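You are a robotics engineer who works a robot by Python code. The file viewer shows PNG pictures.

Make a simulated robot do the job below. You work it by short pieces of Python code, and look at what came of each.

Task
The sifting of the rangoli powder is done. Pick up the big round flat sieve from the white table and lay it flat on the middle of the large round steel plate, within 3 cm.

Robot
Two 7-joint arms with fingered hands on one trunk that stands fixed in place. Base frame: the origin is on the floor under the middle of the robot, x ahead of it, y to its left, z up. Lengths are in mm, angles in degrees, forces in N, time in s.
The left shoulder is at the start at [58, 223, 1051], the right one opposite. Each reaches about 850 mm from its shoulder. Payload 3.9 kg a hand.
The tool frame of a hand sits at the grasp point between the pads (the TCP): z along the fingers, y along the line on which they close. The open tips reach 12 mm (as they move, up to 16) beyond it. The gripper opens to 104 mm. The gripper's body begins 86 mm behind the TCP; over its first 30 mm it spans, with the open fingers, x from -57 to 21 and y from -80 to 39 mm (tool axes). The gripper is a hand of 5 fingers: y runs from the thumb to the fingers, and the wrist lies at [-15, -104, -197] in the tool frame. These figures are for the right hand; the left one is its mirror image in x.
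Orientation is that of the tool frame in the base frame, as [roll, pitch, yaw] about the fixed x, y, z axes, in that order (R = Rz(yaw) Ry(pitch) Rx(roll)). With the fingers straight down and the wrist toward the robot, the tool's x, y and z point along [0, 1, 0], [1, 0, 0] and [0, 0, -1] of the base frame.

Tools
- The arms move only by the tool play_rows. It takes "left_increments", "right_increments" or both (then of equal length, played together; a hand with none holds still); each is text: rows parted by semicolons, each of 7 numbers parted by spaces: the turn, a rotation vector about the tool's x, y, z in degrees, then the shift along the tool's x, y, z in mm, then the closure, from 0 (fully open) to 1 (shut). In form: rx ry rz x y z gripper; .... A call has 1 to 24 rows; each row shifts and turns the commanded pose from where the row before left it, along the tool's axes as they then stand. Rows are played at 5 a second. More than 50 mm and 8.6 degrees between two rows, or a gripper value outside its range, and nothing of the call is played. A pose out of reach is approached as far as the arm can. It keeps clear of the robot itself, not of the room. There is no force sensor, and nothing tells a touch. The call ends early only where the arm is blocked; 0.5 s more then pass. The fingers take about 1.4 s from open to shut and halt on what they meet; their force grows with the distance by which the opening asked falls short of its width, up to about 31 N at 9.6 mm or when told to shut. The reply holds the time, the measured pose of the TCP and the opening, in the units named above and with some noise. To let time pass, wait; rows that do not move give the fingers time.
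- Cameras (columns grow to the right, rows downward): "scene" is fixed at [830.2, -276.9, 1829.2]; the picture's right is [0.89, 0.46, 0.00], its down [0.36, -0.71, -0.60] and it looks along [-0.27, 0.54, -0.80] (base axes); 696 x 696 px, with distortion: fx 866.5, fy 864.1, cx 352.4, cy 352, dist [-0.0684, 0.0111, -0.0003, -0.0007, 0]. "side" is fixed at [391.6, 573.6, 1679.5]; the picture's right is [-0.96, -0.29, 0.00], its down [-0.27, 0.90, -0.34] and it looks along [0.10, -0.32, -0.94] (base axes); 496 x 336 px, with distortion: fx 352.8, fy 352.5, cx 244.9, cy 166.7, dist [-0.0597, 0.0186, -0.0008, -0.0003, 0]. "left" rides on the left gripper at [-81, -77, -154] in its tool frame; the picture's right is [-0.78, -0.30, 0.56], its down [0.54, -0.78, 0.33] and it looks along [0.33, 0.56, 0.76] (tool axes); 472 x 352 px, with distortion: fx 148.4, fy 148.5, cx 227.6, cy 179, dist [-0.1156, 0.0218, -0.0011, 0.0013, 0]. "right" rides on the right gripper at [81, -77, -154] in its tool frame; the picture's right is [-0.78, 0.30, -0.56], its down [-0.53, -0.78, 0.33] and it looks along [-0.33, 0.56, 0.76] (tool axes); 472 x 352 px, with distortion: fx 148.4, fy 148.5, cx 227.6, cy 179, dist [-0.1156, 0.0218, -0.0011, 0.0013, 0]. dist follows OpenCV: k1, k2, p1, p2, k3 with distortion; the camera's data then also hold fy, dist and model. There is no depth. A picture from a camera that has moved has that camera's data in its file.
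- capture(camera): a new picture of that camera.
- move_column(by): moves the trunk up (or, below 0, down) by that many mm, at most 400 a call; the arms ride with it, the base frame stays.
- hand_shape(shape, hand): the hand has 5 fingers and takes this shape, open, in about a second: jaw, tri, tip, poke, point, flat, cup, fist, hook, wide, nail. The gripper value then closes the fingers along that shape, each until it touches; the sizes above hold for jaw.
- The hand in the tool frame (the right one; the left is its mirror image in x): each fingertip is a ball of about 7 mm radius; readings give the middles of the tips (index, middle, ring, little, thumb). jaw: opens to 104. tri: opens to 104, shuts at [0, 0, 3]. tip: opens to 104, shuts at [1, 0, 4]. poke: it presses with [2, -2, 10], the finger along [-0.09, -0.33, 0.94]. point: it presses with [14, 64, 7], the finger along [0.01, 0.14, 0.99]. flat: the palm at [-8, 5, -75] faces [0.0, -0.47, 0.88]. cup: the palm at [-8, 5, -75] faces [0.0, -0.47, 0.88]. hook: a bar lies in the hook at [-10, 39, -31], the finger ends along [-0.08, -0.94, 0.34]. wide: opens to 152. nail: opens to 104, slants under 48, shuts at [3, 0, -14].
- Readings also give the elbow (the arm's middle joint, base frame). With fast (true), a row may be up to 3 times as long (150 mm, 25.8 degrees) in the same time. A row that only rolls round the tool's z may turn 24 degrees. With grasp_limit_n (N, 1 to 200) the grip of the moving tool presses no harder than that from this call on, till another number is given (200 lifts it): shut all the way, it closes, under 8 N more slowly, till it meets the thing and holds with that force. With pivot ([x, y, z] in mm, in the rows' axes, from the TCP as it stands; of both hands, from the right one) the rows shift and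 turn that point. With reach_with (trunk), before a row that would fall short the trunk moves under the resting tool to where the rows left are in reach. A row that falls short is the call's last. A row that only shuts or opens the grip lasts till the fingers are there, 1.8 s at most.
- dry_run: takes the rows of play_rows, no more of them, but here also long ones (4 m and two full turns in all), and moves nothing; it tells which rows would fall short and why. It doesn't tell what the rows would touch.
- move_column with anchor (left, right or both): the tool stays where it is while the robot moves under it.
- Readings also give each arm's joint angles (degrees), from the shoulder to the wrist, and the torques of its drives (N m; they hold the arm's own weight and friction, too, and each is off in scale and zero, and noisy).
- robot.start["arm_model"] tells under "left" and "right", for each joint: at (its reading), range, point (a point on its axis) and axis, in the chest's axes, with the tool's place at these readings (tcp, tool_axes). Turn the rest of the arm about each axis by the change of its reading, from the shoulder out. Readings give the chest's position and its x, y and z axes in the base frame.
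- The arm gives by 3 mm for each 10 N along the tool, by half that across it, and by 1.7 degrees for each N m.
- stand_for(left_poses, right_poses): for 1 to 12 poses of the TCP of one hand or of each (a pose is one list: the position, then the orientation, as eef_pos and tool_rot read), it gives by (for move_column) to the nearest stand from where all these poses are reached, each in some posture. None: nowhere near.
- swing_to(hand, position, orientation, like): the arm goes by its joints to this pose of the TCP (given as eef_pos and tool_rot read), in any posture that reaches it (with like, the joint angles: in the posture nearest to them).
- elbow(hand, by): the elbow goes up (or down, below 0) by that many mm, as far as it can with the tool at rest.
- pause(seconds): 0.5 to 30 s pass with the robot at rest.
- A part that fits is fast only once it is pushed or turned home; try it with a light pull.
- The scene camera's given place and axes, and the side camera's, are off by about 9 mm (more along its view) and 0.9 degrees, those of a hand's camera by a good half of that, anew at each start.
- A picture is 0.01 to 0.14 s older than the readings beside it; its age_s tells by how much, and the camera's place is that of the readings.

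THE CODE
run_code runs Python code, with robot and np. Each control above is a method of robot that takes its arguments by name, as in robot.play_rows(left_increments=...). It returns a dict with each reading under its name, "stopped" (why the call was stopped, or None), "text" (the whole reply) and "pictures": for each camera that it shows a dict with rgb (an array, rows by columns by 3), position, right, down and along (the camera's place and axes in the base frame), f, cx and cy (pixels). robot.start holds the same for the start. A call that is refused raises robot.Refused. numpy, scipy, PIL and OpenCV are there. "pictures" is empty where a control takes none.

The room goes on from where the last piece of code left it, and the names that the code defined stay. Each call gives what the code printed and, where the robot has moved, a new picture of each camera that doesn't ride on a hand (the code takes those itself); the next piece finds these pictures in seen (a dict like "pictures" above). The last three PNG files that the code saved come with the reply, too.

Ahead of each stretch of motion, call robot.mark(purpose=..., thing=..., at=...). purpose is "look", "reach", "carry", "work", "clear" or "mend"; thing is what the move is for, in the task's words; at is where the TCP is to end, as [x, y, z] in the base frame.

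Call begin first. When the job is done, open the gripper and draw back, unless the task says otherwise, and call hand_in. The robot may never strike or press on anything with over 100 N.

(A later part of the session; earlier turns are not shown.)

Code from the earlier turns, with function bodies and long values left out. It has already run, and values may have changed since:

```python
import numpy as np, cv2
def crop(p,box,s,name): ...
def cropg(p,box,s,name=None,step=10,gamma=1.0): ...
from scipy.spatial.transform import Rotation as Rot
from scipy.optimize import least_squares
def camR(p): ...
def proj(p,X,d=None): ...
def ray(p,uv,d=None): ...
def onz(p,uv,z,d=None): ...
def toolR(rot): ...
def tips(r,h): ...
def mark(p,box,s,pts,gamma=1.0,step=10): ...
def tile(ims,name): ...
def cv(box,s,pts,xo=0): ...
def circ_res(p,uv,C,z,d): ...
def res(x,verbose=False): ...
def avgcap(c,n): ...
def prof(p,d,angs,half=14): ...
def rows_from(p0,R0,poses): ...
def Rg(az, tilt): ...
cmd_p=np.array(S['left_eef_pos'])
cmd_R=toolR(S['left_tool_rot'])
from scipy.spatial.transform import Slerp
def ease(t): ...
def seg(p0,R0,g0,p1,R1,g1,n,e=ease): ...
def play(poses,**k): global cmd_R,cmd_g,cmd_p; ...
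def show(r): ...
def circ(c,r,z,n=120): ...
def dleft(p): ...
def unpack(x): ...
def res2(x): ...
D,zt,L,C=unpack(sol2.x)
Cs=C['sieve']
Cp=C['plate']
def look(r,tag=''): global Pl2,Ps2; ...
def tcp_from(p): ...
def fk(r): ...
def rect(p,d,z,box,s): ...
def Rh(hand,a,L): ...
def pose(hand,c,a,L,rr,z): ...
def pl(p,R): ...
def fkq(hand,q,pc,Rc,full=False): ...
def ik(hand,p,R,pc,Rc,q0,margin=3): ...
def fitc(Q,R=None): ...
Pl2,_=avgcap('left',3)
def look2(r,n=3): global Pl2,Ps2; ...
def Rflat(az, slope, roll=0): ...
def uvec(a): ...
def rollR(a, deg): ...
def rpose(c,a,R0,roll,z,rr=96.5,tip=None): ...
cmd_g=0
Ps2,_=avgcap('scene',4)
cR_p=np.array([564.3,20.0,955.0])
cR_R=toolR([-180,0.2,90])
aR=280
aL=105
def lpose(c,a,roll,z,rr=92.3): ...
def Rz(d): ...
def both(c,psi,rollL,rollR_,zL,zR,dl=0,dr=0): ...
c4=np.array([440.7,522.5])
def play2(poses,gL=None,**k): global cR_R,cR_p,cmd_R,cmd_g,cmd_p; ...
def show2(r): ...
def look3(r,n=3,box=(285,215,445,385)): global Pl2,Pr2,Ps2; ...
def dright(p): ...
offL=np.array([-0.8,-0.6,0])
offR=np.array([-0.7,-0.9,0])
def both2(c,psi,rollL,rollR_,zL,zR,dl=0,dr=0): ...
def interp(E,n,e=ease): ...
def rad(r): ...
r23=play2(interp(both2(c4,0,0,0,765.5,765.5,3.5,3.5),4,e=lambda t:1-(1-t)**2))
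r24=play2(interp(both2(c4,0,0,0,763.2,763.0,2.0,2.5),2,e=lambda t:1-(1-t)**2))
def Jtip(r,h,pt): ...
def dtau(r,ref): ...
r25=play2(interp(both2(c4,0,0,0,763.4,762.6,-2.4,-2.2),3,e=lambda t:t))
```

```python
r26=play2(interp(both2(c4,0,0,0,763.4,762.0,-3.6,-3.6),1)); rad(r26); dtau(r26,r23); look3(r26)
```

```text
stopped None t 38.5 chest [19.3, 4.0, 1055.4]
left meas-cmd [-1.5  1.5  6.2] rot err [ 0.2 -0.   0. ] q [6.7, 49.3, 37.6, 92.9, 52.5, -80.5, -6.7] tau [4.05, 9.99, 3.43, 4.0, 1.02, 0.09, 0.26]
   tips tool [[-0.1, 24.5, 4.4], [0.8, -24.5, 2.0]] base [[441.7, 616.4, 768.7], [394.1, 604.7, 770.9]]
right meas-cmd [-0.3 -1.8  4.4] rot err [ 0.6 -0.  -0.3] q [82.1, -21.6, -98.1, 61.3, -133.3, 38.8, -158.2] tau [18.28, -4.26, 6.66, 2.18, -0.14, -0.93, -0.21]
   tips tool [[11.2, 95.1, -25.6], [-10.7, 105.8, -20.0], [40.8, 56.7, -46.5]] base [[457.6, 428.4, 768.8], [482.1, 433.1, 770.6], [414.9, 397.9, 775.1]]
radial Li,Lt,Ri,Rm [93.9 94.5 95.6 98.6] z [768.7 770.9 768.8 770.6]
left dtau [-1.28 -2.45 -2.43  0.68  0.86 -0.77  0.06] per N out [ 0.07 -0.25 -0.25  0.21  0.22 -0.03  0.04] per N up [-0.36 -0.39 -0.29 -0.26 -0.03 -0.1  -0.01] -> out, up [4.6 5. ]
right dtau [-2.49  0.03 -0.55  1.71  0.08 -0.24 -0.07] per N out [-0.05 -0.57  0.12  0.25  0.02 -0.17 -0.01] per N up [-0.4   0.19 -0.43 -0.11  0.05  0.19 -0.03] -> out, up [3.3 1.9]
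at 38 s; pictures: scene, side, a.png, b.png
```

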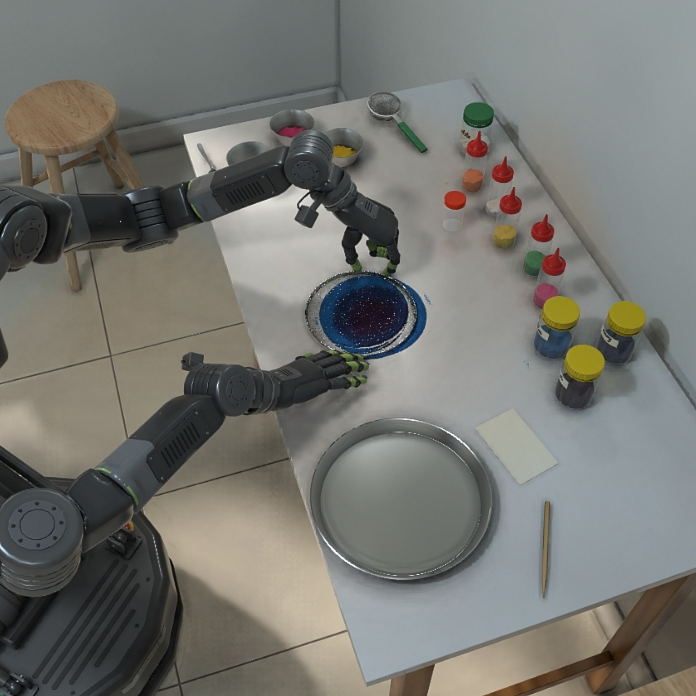

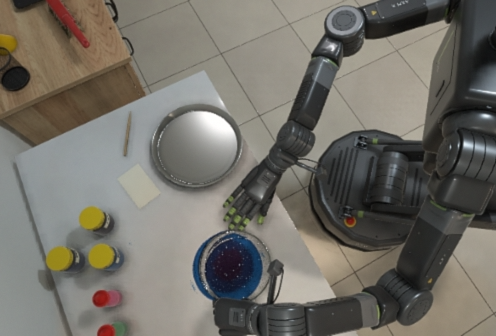

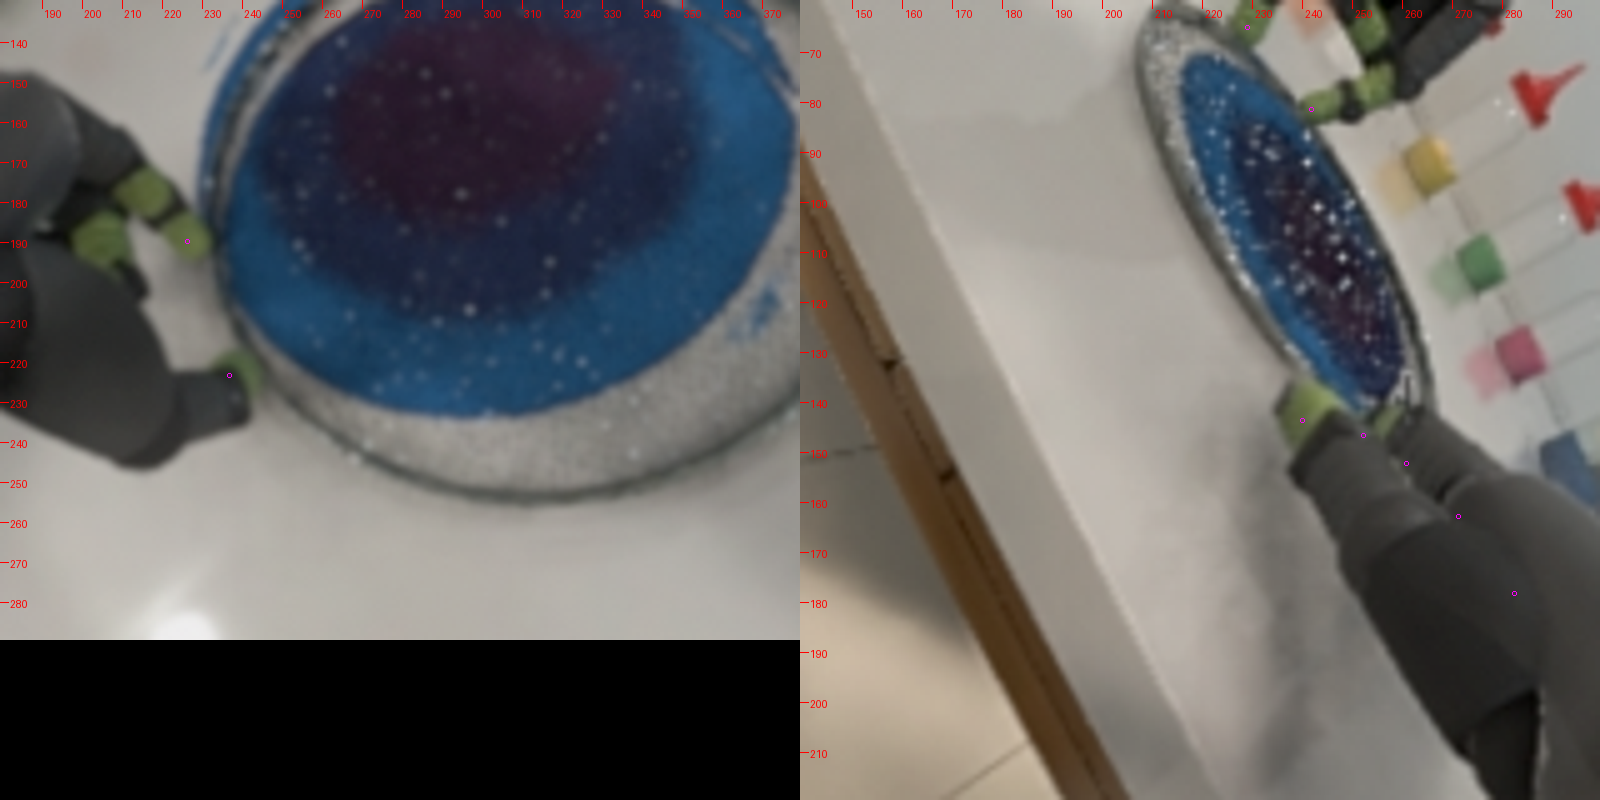

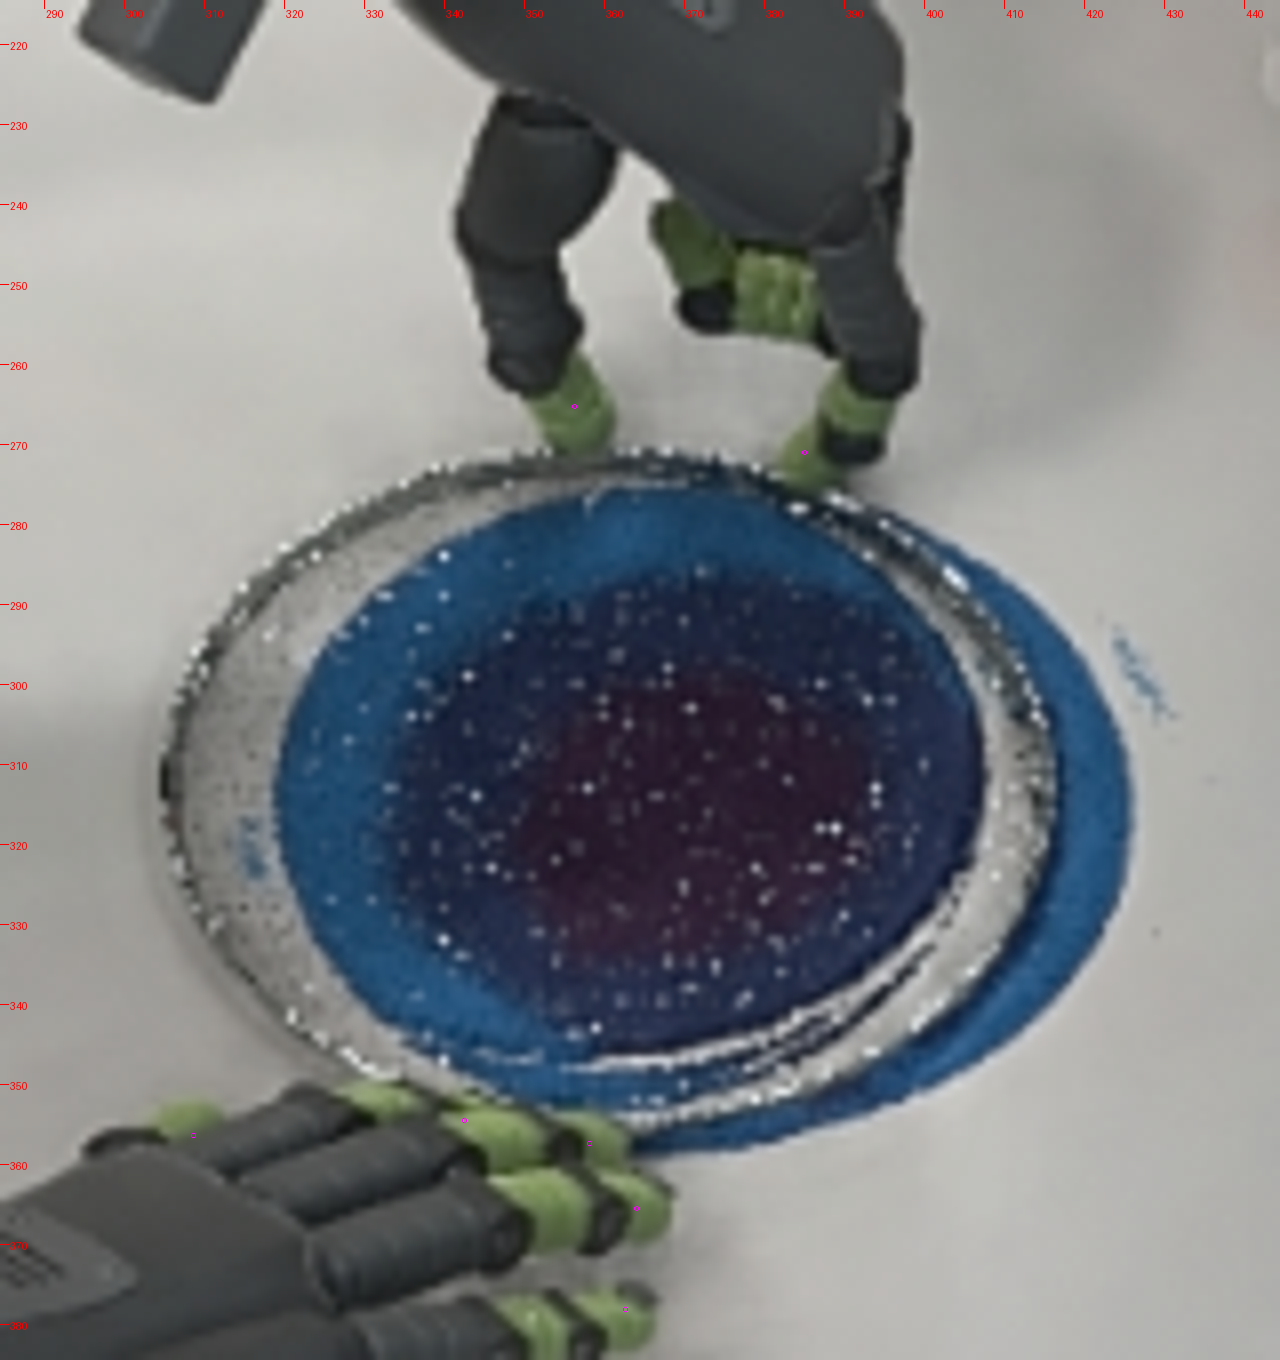

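```python
tipL=np.array([0.3,-0.5,3.3]); tipI=np.array([11.7,96.1,-24.3])
robot.mark(purpose='carry',thing='big round flat sieve',at=[float(v) for v in both(Cp,-18,0,0,769,769)[0]])
sched=[(4,3,0.4),(11,8,1.5),(18,13,4),(25,18,10),(30,22,17),(32,23.5,20)]
poses=[both2(c4,0,a,b,763.5+l,762.3+l*1.05,-3.6,-3.6) for a,b,l in sched]
d=robot.dry_run(left_increments=rows_from(cmd_p,cmd_R,[(w[0],w[1],cmd_g) for w in poses]),right_increments=rows_from(cR_p,cR_R,[(w[2],w[3],0) for w in poses])); print(d['text'].split('\n')[0])
assert 'every row is in reach' in d['text']
r27=play2(poses); rad(r27); dtau(r27,r23); look3(r27)
```

```text
every row is in reach
stopped None t 40.2 chest [20.0, 4.6, 1055.4]
left meas-cmd [-0.2 -0.7  2. ] rot err [0.2 0.3 0.1] q [16.2, 49.9, 44.2, 70.2, 74.5, -89.0, -11.5] tau [6.85, 13.68, 2.75, 4.95, 1.87, -0.18, 0.29]
   tips tool [[1.2, 28.2, 3.5], [2.9, -27.8, 3.2]] base [[445.9, 616.2, 784.7], [391.4, 603.1, 784.2]]
right meas-cmd [-0.5 -2.1  1.5] rot err [ 0.9  0.  -0.2] q [66.6, -15.0, -89.9, 62.2, -154.3, 17.6, -148.5] tau [20.16, -8.6, 5.77, 4.25, 0.16, -1.31, -0.23]
   tips tool [[11.6, 96.3, -23.3], [-10.7, 105.8, -20.0], [40.8, 56.7, -46.5]] base [[457.6, 429.7, 785.2], [481.8, 431.5, 788.4], [414.7, 396.4, 783.1]]
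radial Li,Lt,Ri,Rm [93.8 94.5 94.3 99.8] z [784.7 784.2 785.2 788.4]
left dtau [ 1.52  1.24 -3.11  1.63  1.71 -1.04  0.09] per N out [ 0.07 -0.31 -0.22  0.12  0.16 -0.09  0.03] per N up [-0.36 -0.38 -0.25 -0.24 -0.15 -0.06 -0.03] -> out, up [ 9.5 -0.8]
right dtau [-0.61 -4.31 -1.44  3.78  0.38 -0.62 -0.09] per N out [-0.05 -0.57 -0.04  0.24  0.   -0.1  -0.02] per N up [-0.4   0.35 -0.42 -0.3   0.02  0.22 -0.03] -> out, up [9.3 1.1]
at 40 s; pictures: scene, side, a.png, b.png
```

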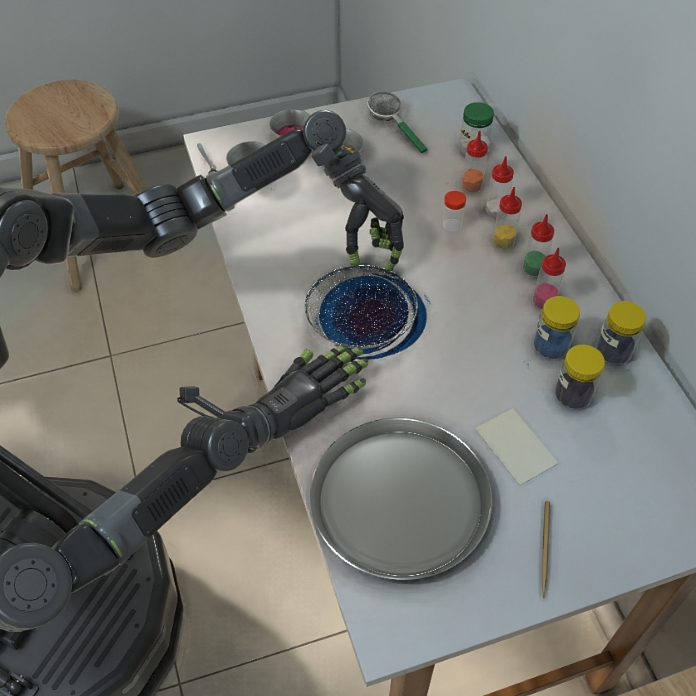

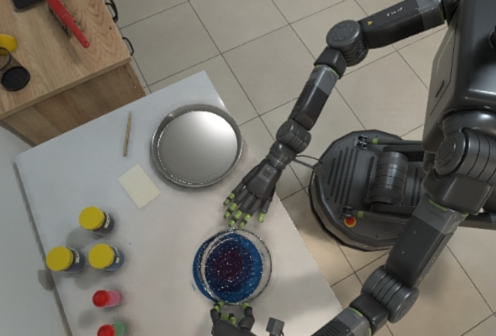

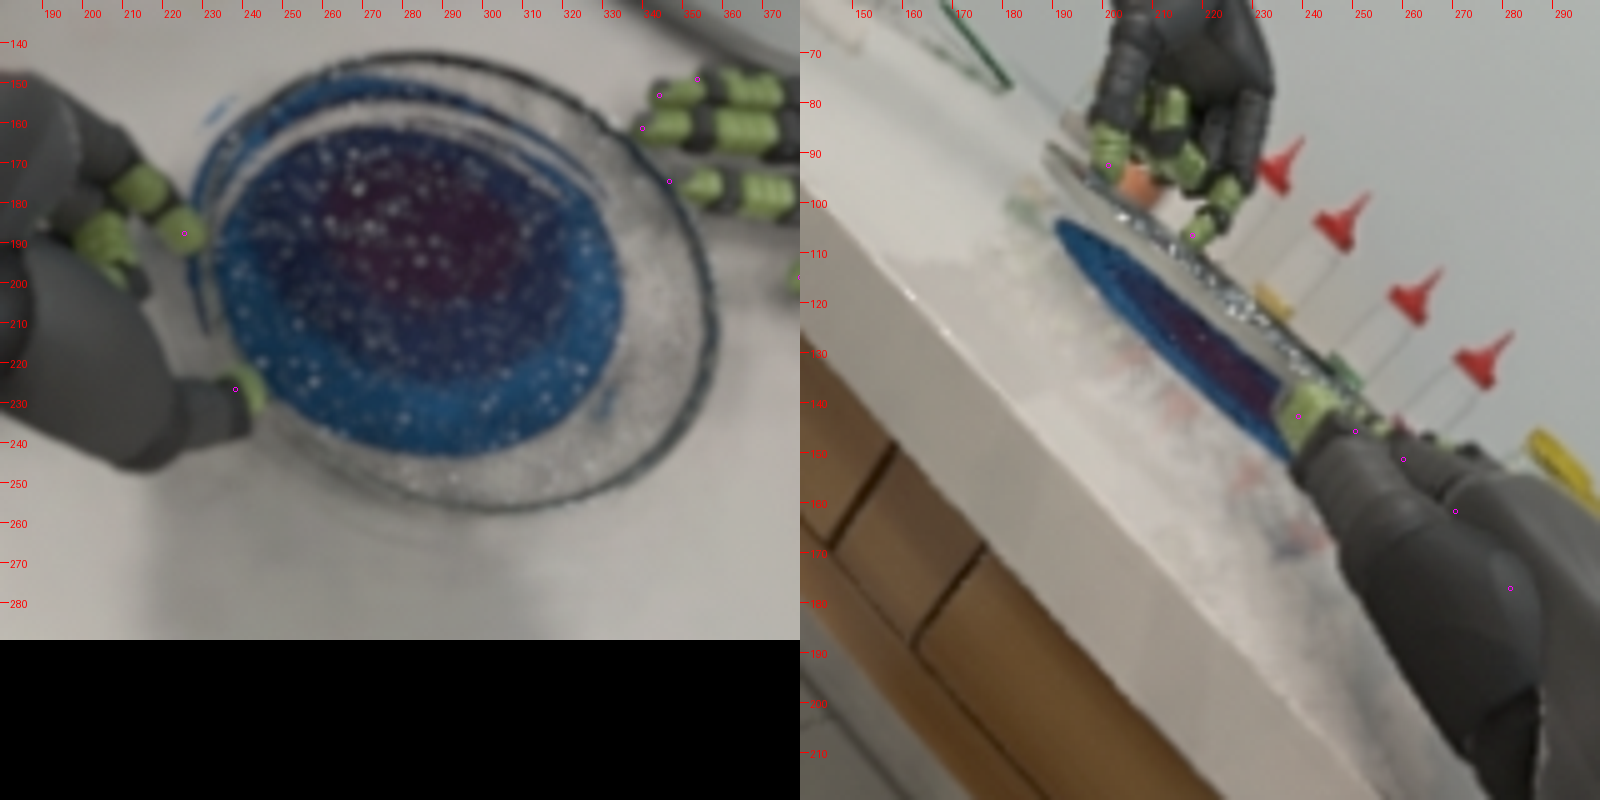

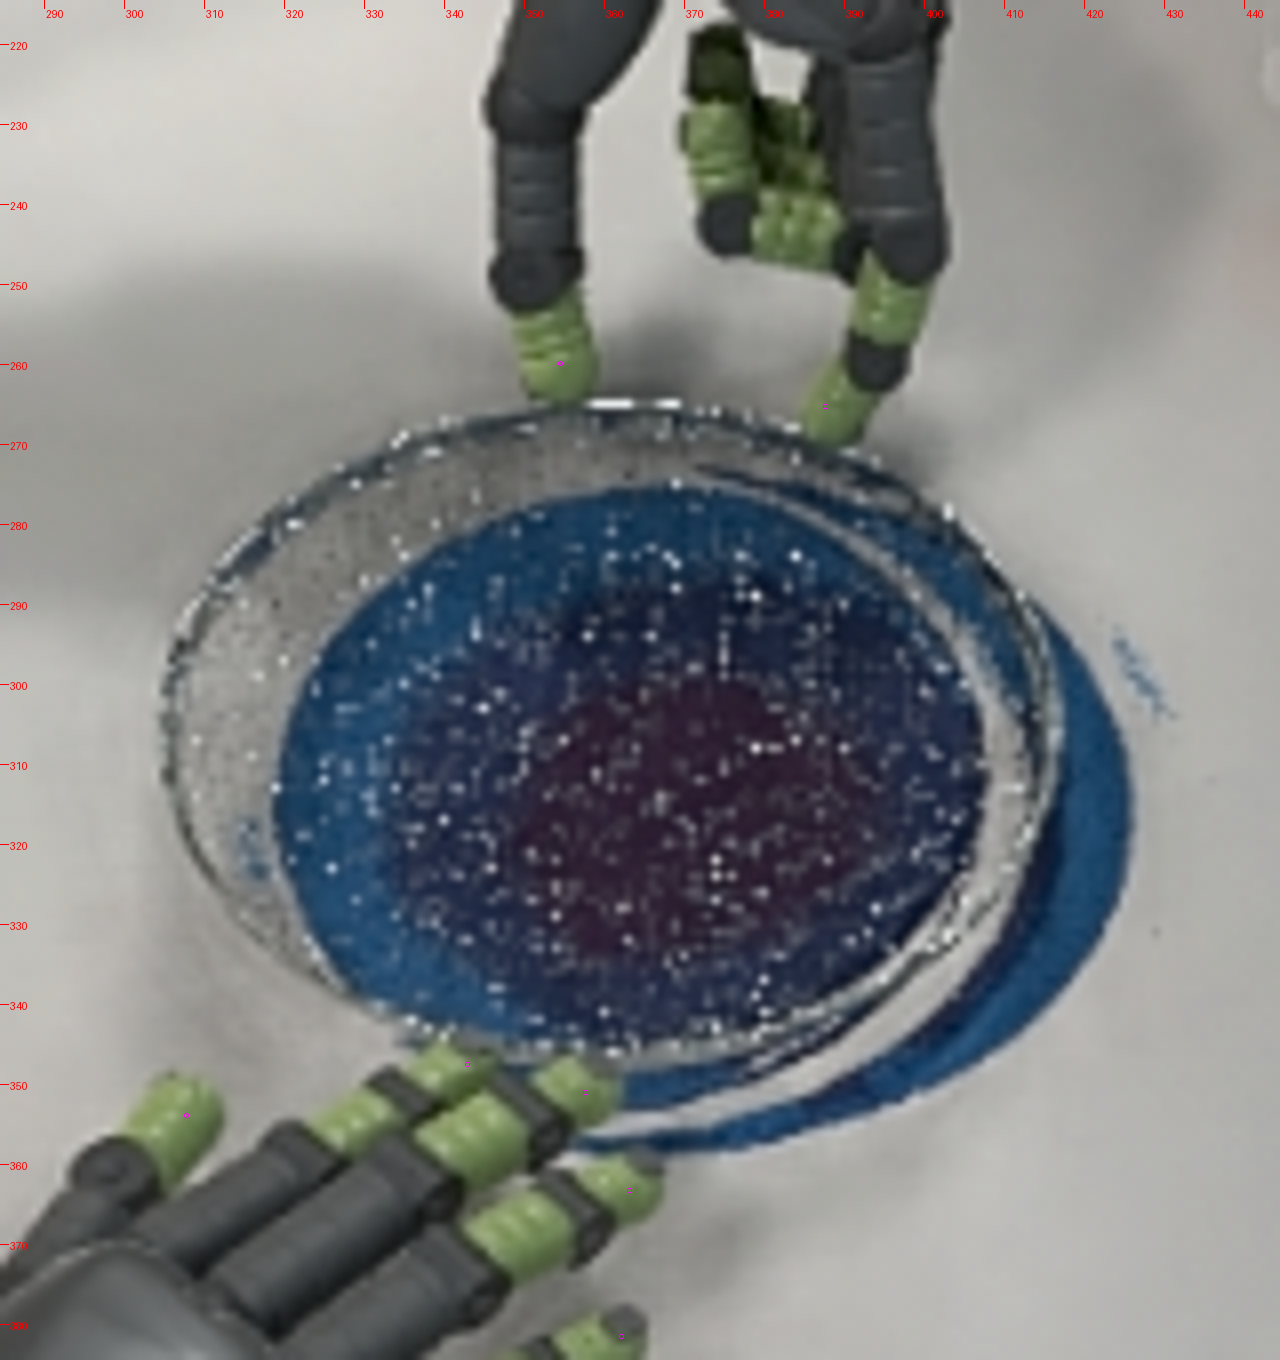

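```python
Pd2,_=avgcap('side',3)
cropg(Pd2,(185,205,290,325),9,'a.png',gamma=0.8)
cropg(Pl2,(215,130,375,270),8,'b.png',gamma=0.8)
cropg(Pr2,(180,75,270,160),12,'c.png',gamma=0.8)
```

```text
at 40 s; pictures: a.png, b.png, c.png
```

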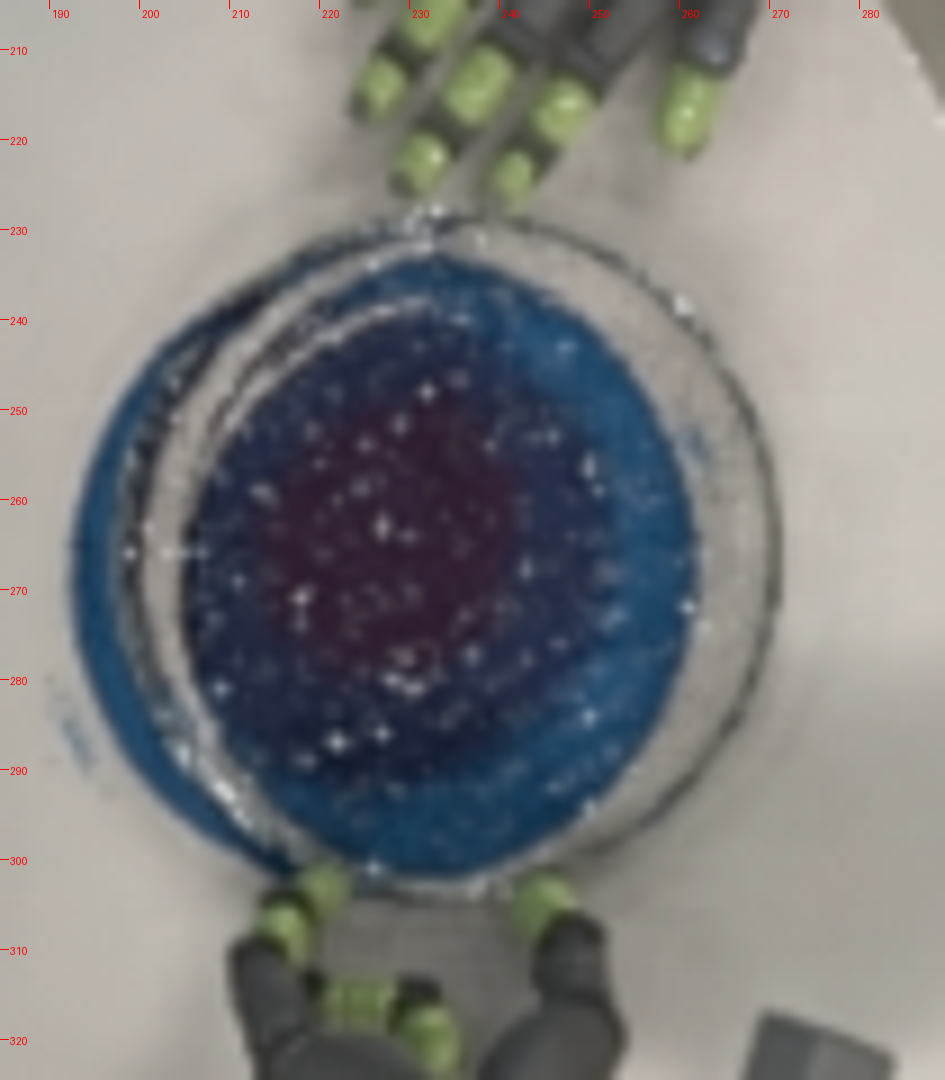

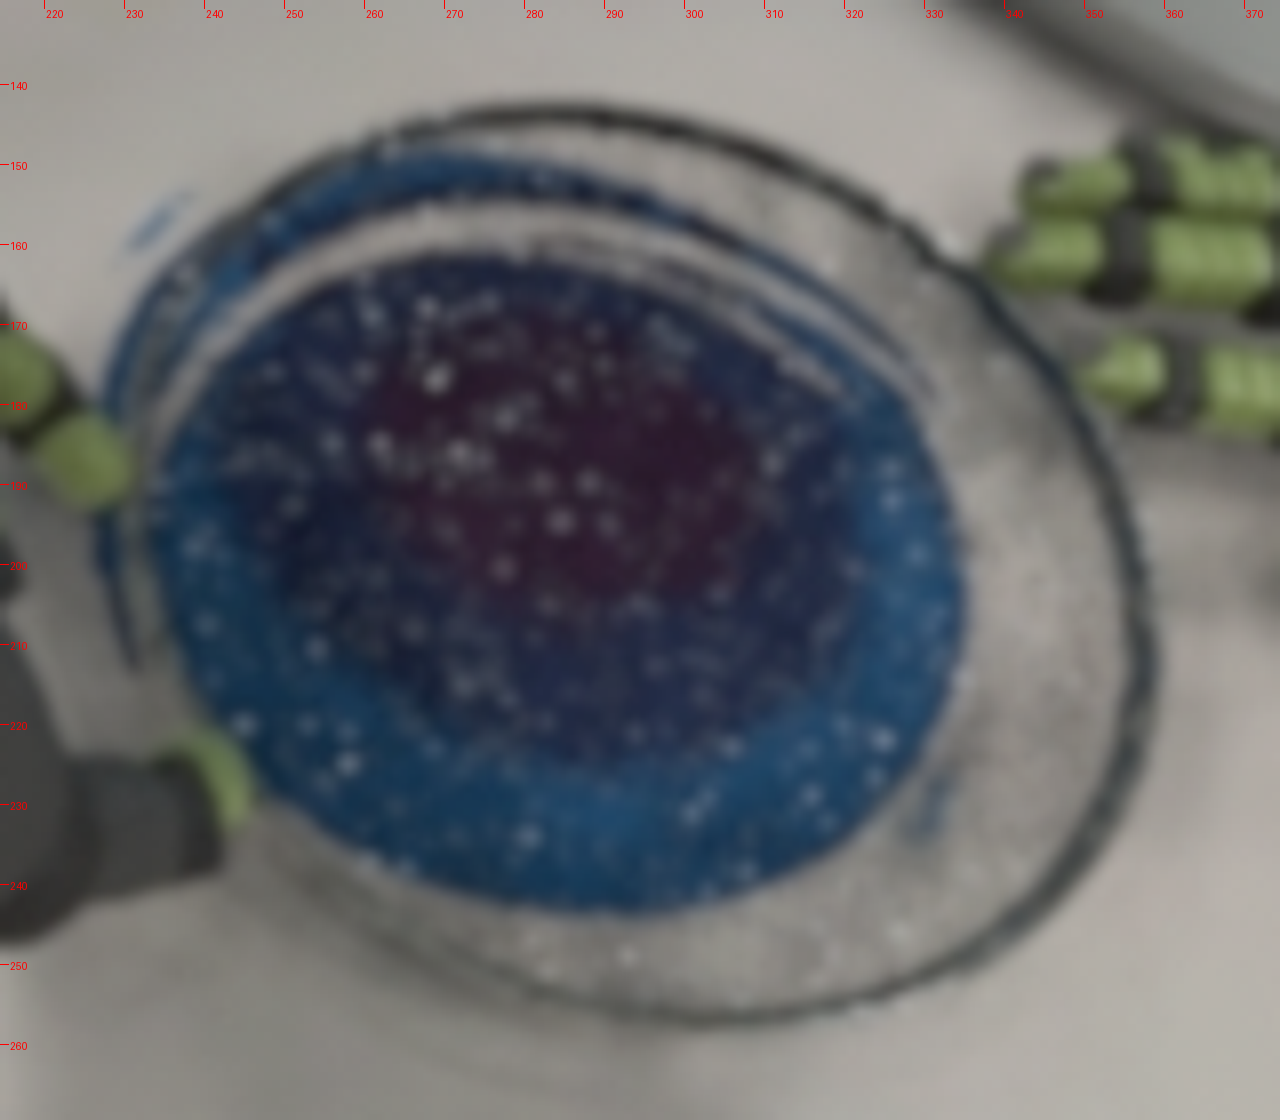

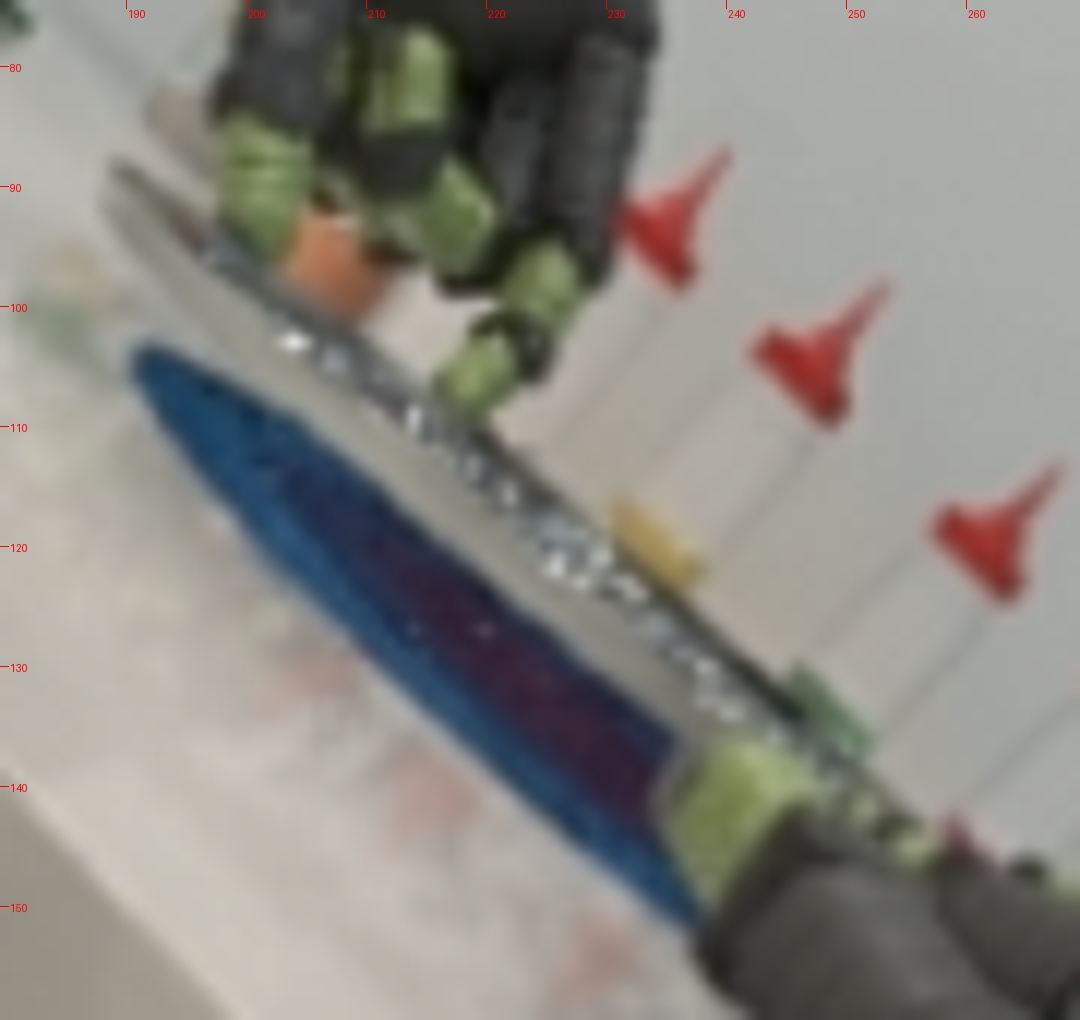

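```python
def fit3(obs,x0):
    def f(x):
        n=np.array([x[3],x[4],1.]); n/=np.linalg.norm(n); e1=np.cross([0,1,0],n); e1/=np.linalg.norm(e1); e2=np.cross(n,e1)
        t=np.linspace(0,2*np.pi,1441); X=x[:3]+88.6*(np.outer(np.cos(t),e1)+np.outer(np.sin(t),e2)); r=[]
        for p,d,uv,w in obs:
            U=proj(p,X,d); i=np.argmin(((U[None,:-1]-uv[:,None])**2).sum(2),1); tt=U[i+1]-U[i]; tt/=np.linalg.norm(tt,axis=1)[:,None]; e=uv-U[i]
            r+=list((e[:,0]*tt[:,1]-e[:,1]*tt[:,0])*w)
        return np.array(r)
    s=least_squares(f,x0,x_scale=[1,1,1,.01,.01],loss='soft_l1'); return s.x,s.fun
def rel(x,r):
    T=np.r_[tips(r,'left')[[0,4]],tips(r,'right')[[0,1]]]; n=np.array([x[3],x[4],1.]); n/=np.linalg.norm(n)
    h=(T-x[:3])@n; rr=np.linalg.norm(T-x[:3]-np.outer(h,n),axis=1); print('ball height over rim line',h.round(1),'radial beyond rim line',(rr-88.6).round(1))
uvS=cv((285,215),8,[(166,700),(180,650),(215,590),(262,527),(320,482),(400,437),(445,420),(610,403),(668,403),(715,411),(875,462),(948,512),(1005,585),(1050,680),(1056,740),(1040,810),(985,900),(930,950),(830,1010),(710,1045),(612,1052),(420,1030),(330,980),(235,895),(185,820),(167,760)])
uvD=cv((185,205),9,[(437,212),(500,218),(590,242),(683,303),(745,400),(777,520),(770,620),(730,725),(660,815),(590,865),(478,890),(400,890),(225,790),(183,755),(140,680),(122,560),(135,440),(175,370),(240,300),(330,245)])
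uvL=cv((215,130),8,[(560,110),(450,122),(380,142),(300,185),(220,245),(680,128),(780,165),(870,210),(970,280),(1060,385),(1120,520),(1146,660),(1125,780),(1070,880),(980,955),(870,1000),(740,1020),(600,1010),(480,975),(380,925)])
obs=[(Ps2,D['scene'],uvS,1/0.5),(Pd2,D['side'],uvD,1/0.5),(Pl2,dleft(Pl2),uvL,1/1.0)]
for o in (obs,obs[:2]):
    x,fn=fit3(o,np.r_[c4,785,0,0]); print(x,np.abs(fn).mean()); rel(x,r27)
rel(np.r_[441.8,521.8,zt+Cs[3],0,0],r25)
X=circ(x[:2],88.6,0,60); X[:,2]=x[2]-(X[:,0]-x[0])*x[3]-(X[:,1]-x[1])*x[4]
mark(Pr2,(180,75,270,160),12,proj(Pr2,np.r_[X,tips(r27,'left')[[0,4]]],dright(Pr2)),0.8).save('c.png')
mark(Pd2,(185,205,290,325),9,proj(Pd2,np.r_[tips(r27,'left')[[0,4]],tips(r27,'right')],D['side']),0.8).save('a.png')
```

```text
[441.91 522.45 783.12  -0.02   0.04] 0.7740039619726247
ball height over rim line [ 5.   5.2 -1.7  1. ] radial beyond rim line [ 5.1  6.4  5.4 10.8]
[442.42 522.2  783.69  -0.03   0.03] 0.6379387196173457
ball height over rim line [ 3.9  4.7 -1.9  0.6] radial beyond rim line [ 5.4  6.9  5.1 10.4]
ball height over rim line [ 1.9  3.5 -0.   3.3] radial beyond rim line [4.9 7.1 5.5 9.2]
at 40 s; pictures: c.png, a.png
```

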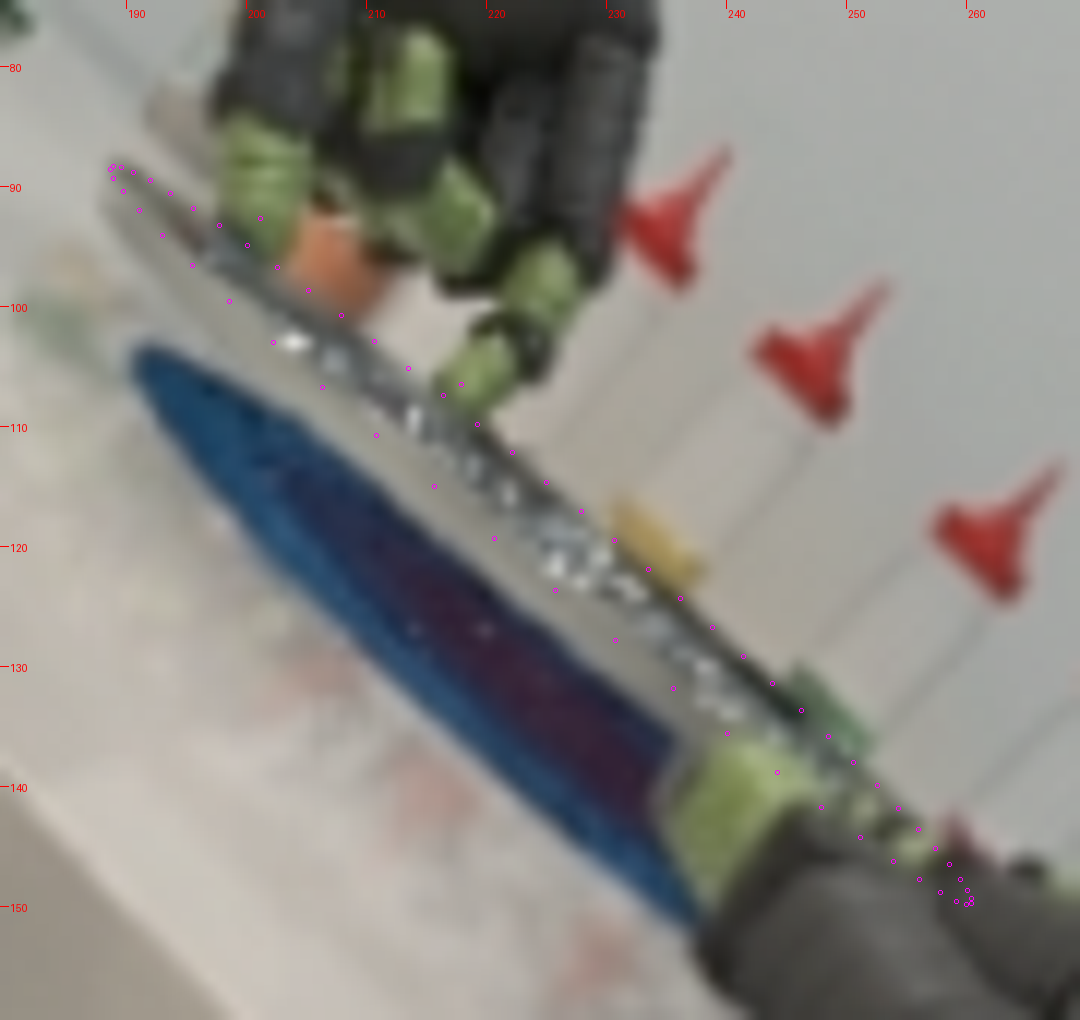

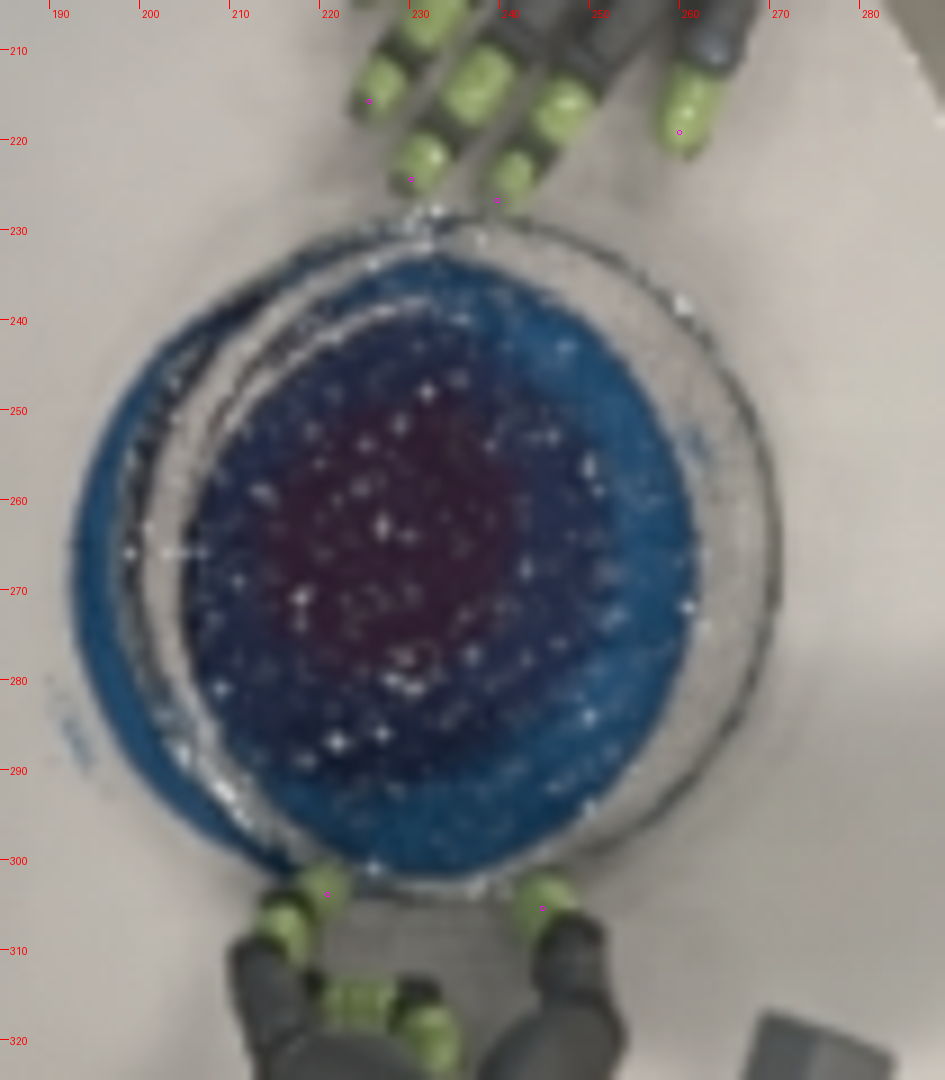

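```python
def st(c,psi,a,b,l,dl=-3.6,dr=-3.6,lr=None): return both2(c,psi,a,b,763.5+l,763.3+(l if lr is None else lr),dl,dr)
def dry(poses):
    d=robot.dry_run(left_increments=rows_from(cmd_p,cmd_R,[(w[0],w[1],cmd_g) for w in poses]),right_increments=rows_from(cR_p,cR_R,[(w[2],w[3],0) for w in poses])); s=d['text'].split('\n')[0]; print(s); return 'every row is in reach' in s
def ikpath(poses,r):
    q=np.array(r['right_joint angles']); ql=np.array(r['left_joint angles']); pc=np.array(r['chest position']); Rc=np.array(r['chest axes']).T
    for pL,RL,pR,RR in poses:
        q,e=ik('right',pR,RR,pc,Rc,q,margin=1); ql,el=ik('left',pL,RL,pc,Rc,ql,margin=1); print('  R',q.round(0),round(e,1),'L',ql.round(0),round(el,1),'elbowL',fkq('left',ql,pc,Rc,True)[2][3].round(0))
for aF in (60,68):
  for psi in (-18,-8):
    W=[st(c4,0,46,26,30),st(c4,0,aF,32,66)]+[st(c4+(Cp[:2]-c4)*t,psi*t,aF,32,66) for t in (.25,.5,.75,1)]+[st(Cp,psi,45,10,30),st(Cp,psi,32,-5,6)]
    print(aF,psi); ikpath(W,r27); dry(W)
```

```text
60 -18
  R [  66.  -16.  -90.   61. -154.   16. -148.] 0.0 L [ 22.  51.  45.  57.  81. -94. -14.] 0.0 elbowL [114. 488. 860.]
  R [  65.  -15.  -85.   63. -156.   14. -148.] 0.0 L [ 28.  53.  47.  47.  87. -99. -10.] 0.0 elbowL [130. 494. 875.]
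  R [  63.   -4.  -81.   73. -158.   17. -147.] 0.0 L [ 33.  45.  39.  57.  85. -96.  -4.] 0.0 elbowL [159. 467. 851.]
  R [  63.    6.  -79.   80. -158.   17. -147.] 0.0 L [ 39.  39.  31.  60.  82. -93.  -1.] 0.0 elbowL [196. 440. 842.]
  R [  64.   14.  -78.   83. -156.   15. -146.] 0.0 L [ 48.  33.  22.  57.  77. -90.  -1.] 0.0 elbowL [240. 410. 847.]
  R [  66.   21.  -78.   83. -154.   12. -145.] 0.0 L [ 58.  27.  15.  47.  73. -86.  -4.] 0.0 elbowL [287. 378. 871.]
  R [  79.   20.  -89.   86. -139.   32. -154.] 0.0 L [ 55.  27.   9.  55.  66. -82.  -5.] 0.0 elbowL [277. 378. 858.]
  R [  86.   15.  -93.   83. -131.   46. -160.] 0.0 L [ 52.  27.   4.  63.  58. -79.  -4.] 0.0 elbowL [268. 377. 848.]
every row is in reach
60 -8
  R [  66.  -16.  -90.   61. -154.   16. -148.] 0.0 L [ 22.  51.  45.  57.  81. -94. -14.] 0.0 elbowL [114. 488. 860.]
  R [  65.  -15.  -85.   63. -156.   14. -148.] 0.0 L [ 28.  53.  47.  47.  87. -99. -10.] 0.0 elbowL [130. 494. 875.]
  R [  68.   -4.  -86.   70. -152.   12. -147.] 0.0 L [ 30.  44.  42.  62.  85. -95.  -1.] 0.0 elbowL [149. 462. 841.]
  R [  73.    6.  -90.   74. -148.    6. -145.] 0.0 L [ 34.  37.  35.  69.  81. -90.   4.] 0.0 elbowL [176. 432. 823.]
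  R [  79.   13.  -97.   73. -145.   -2. -141.] 0.0 L [ 39.  31.  27.  71.  76. -85.   8.] 0.0 elbowL [209. 401. 817.]
  R [  85.   18. -105.   69. -144.  -12. -134.] 0.0 L [ 45.  25.  19.  68.  71. -80.   9.] 0.0 elbowL [246. 369. 822.]
  R [ 105.   11. -130.   73. -133.   -2. -131.] 0.0 L [ 44.  26.  12.  73.  62. -78.   8.] 0.0 elbowL [239. 375. 819.]
  R [ 111.    4. -136.   73.  -90.    9. -171.] 2.7 L [ 43.  27.   6.  77.  52. -76.  10.] 0.0 elbowL [235. 377. 818.]
every row is in reach
68 -18
  R [  66.  -16.  -90.   61. -154.   16. -148.] 0.0 L [ 22.  51.  45.  57.  81. -94. -14.] 0.0 elbowL [114. 488. 860.]
  R [  65.  -15.  -85.   63. -156.   14. -148.] 0.0 L [  31.   53.   47.   39.   89. -101.  -11.] 0.0 elbowL [140. 495. 881.]
  R [  63.   -4.  -81.   73. -158.   17. -147.] 0.0 L [ 35.  44.  41.  51.  87. -98.  -4.] 0.0 elbowL [168. 464. 852.]
  R [  63.    6.  -79.   80. -158.   17. -147.] 0.0 L [ 41.  38.  34.  54.  84. -95.  -1.] 0.0 elbowL [204. 434. 842.]
  R [  64.   14.  -78.   83. -156.   15. -146.] 0.0 L [ 49.  32.  26.  52.  80. -92.  -2.] 0.0 elbowL [246. 404. 848.]
  R [  66.   21.  -78.   83. -154.   12. -145.] 0.0 L [ 59.  26.  19.  41.  75. -88.  -6.] 0.0 elbowL [293. 374. 874.]
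  R [  79.   20.  -89.   86. -139.   32. -154.] 0.0 L [ 55.  26.  11.  55.  64. -83.  -6.] 0.0 elbowL [279. 374. 857.]
  R [  86.   15.  -93.   83. -131.   46. -160.] 0.0 L [ 52.  26.   6.  63.  56. -80.  -5.] 0.0 elbowL [270. 373. 846.]
every row is in reach
68 -8
  R [  66.  -16.  -90.   61. -154.   16. -148.] 0.0 L [ 22.  51.  45.  57.  81. -94. -14.] 0.0 elbowL [114. 488. 860.]
  R [  65.  -15.  -85.   63. -156.   14. -148.] 0.0 L [  31.   53.   47.   39.   89. -101.  -11.] 0.0 elbowL [140. 495. 881.]
  R [  68.   -4.  -86.   70. -152.   12. -147.] 0.0 L [ 32.  43.  44.  56.  87. -96.  -1.] 0.0 elbowL [158. 458. 839.]
  R [  73.    6.  -90.   74. -148.    6. -145.] 0.0 L [ 35.  35.  38.  64.  84. -91.   4.] 0.0 elbowL [183. 424. 820.]
  R [  79.   13.  -97.   73. -145.   -2. -141.] 0.0 L [ 40.  29.  31.  67.  79. -86.   7.] 0.0 elbowL [214. 391. 813.]
  R [  85.   18. -105.   69. -144.  -12. -134.] 0.0 L [ 45.  23.  23.  64.  75. -80.   8.] 0.0 elbowL [248. 361. 818.]
  R [ 105.   11. -130.   73. -133.   -2. -131.] 0.0 L [ 44.  26.  13.  73.  61. -78.   8.] 0.0 elbowL [240. 372. 819.]
  R [ 111.    4. -136.   73.  -90.    9. -171.] 2.7 L [ 43.  27.   7.  77.  52. -77.   9.] 0.0 elbowL [236. 375. 817.]
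every row is in reach
at 40 s; pictures: scene, side
```

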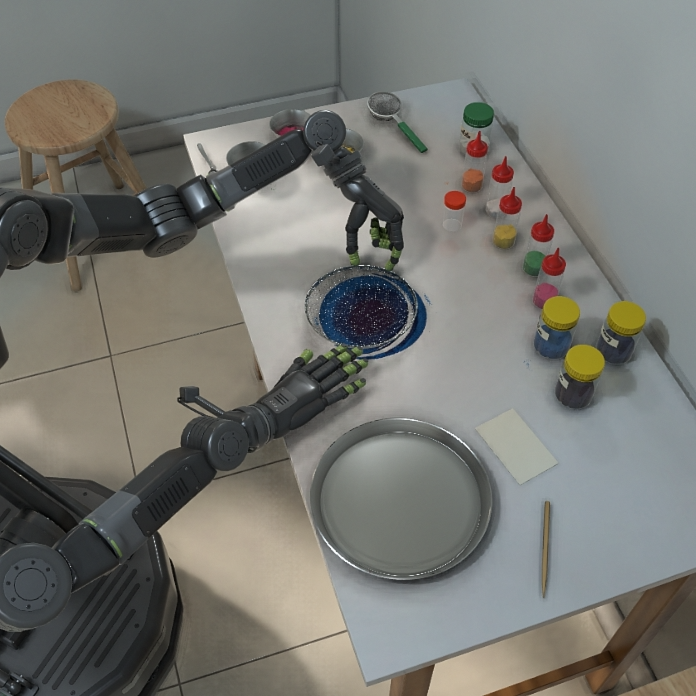

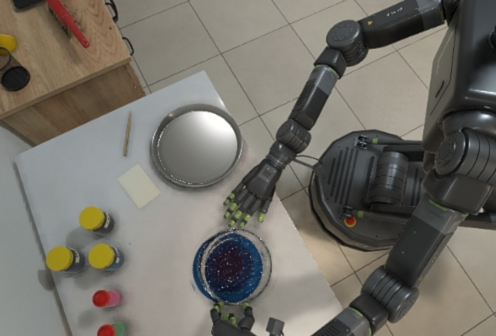

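```python
sched=[(35,23.8,20.5),(41,24.5,22),(48,25.5,27),(55,27,35),(61,29,45),(65,30.5,54),(66.5,31,58)]
poses=[st(c4,0,a,b,l,lr=l-min(2,(l-20)*0.2)) for a,b,l in sched]
assert dry(poses)
r28=play2(poses); print(r28['left_elbow'],r28['left_width']); dtau(r28,r23); look3(r28,box=(285,200,445,370))
Pd2,_=avgcap('side',3)
mark(Pd2,(180,200,290,330),8,proj(Pd2,np.r_[tips(r28,'left')[[0,4]],tips(r28,'right')],D['side']),0.8).save('c.png')
```

```text
every row is in reach
stopped None t 42.2 chest [20.0, 4.8, 1055.3]
left meas-cmd [-0.3  0.8  0.8] rot err [0.2 0.1 0.3] q [29.2, 52.4, 47.2, 41.6, 89.2, -100.1, -10.9] tau [7.4, 13.14, 1.52, 4.83, 1.39, -0.53, 0.18]
   tips tool [[0.2, 25.9, 4.1], [1.4, -26.8, 3.1]] base [[444.0, 615.8, 822.0], [392.8, 603.2, 821.3]]
right meas-cmd [ 0.5 -1.7  0.9] rot err [ 0.9  0.2 -0.6] q [63.3, -14.4, -84.7, 63.3, -157.7, 13.7, -147.7] tau [20.31, -9.42, 5.36, 4.82, 0.21, -1.18, -0.28]
   tips tool [[13.5, 96.2, -25.0], [-10.7, 105.8, -20.0], [40.8, 56.7, -46.5]] base [[457.1, 429.5, 821.8], [483.5, 431.2, 823.2], [416.0, 397.3, 815.1]]
[133.7, 490.3, 878.2] 38.2
left dtau [ 2.07  0.7  -4.34  1.51  1.23 -1.39 -0.02] per N out [ 0.06 -0.36 -0.17  0.04  0.05 -0.11  0.01] per N up [-0.36 -0.36 -0.21 -0.22 -0.21  0.   -0.04] -> out, up [11.8 -2.9]
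right dtau [-0.46 -5.13 -1.85  4.35  0.43 -0.49 -0.14] per N out [-0.04 -0.54 -0.11  0.21 -0.   -0.06 -0.02] per N up [-0.4   0.38 -0.41 -0.35  0.    0.23 -0.03] -> out, up [10.4  0.4]
at 42 s; pictures: scene, side, a.png, b.png, c.png
```

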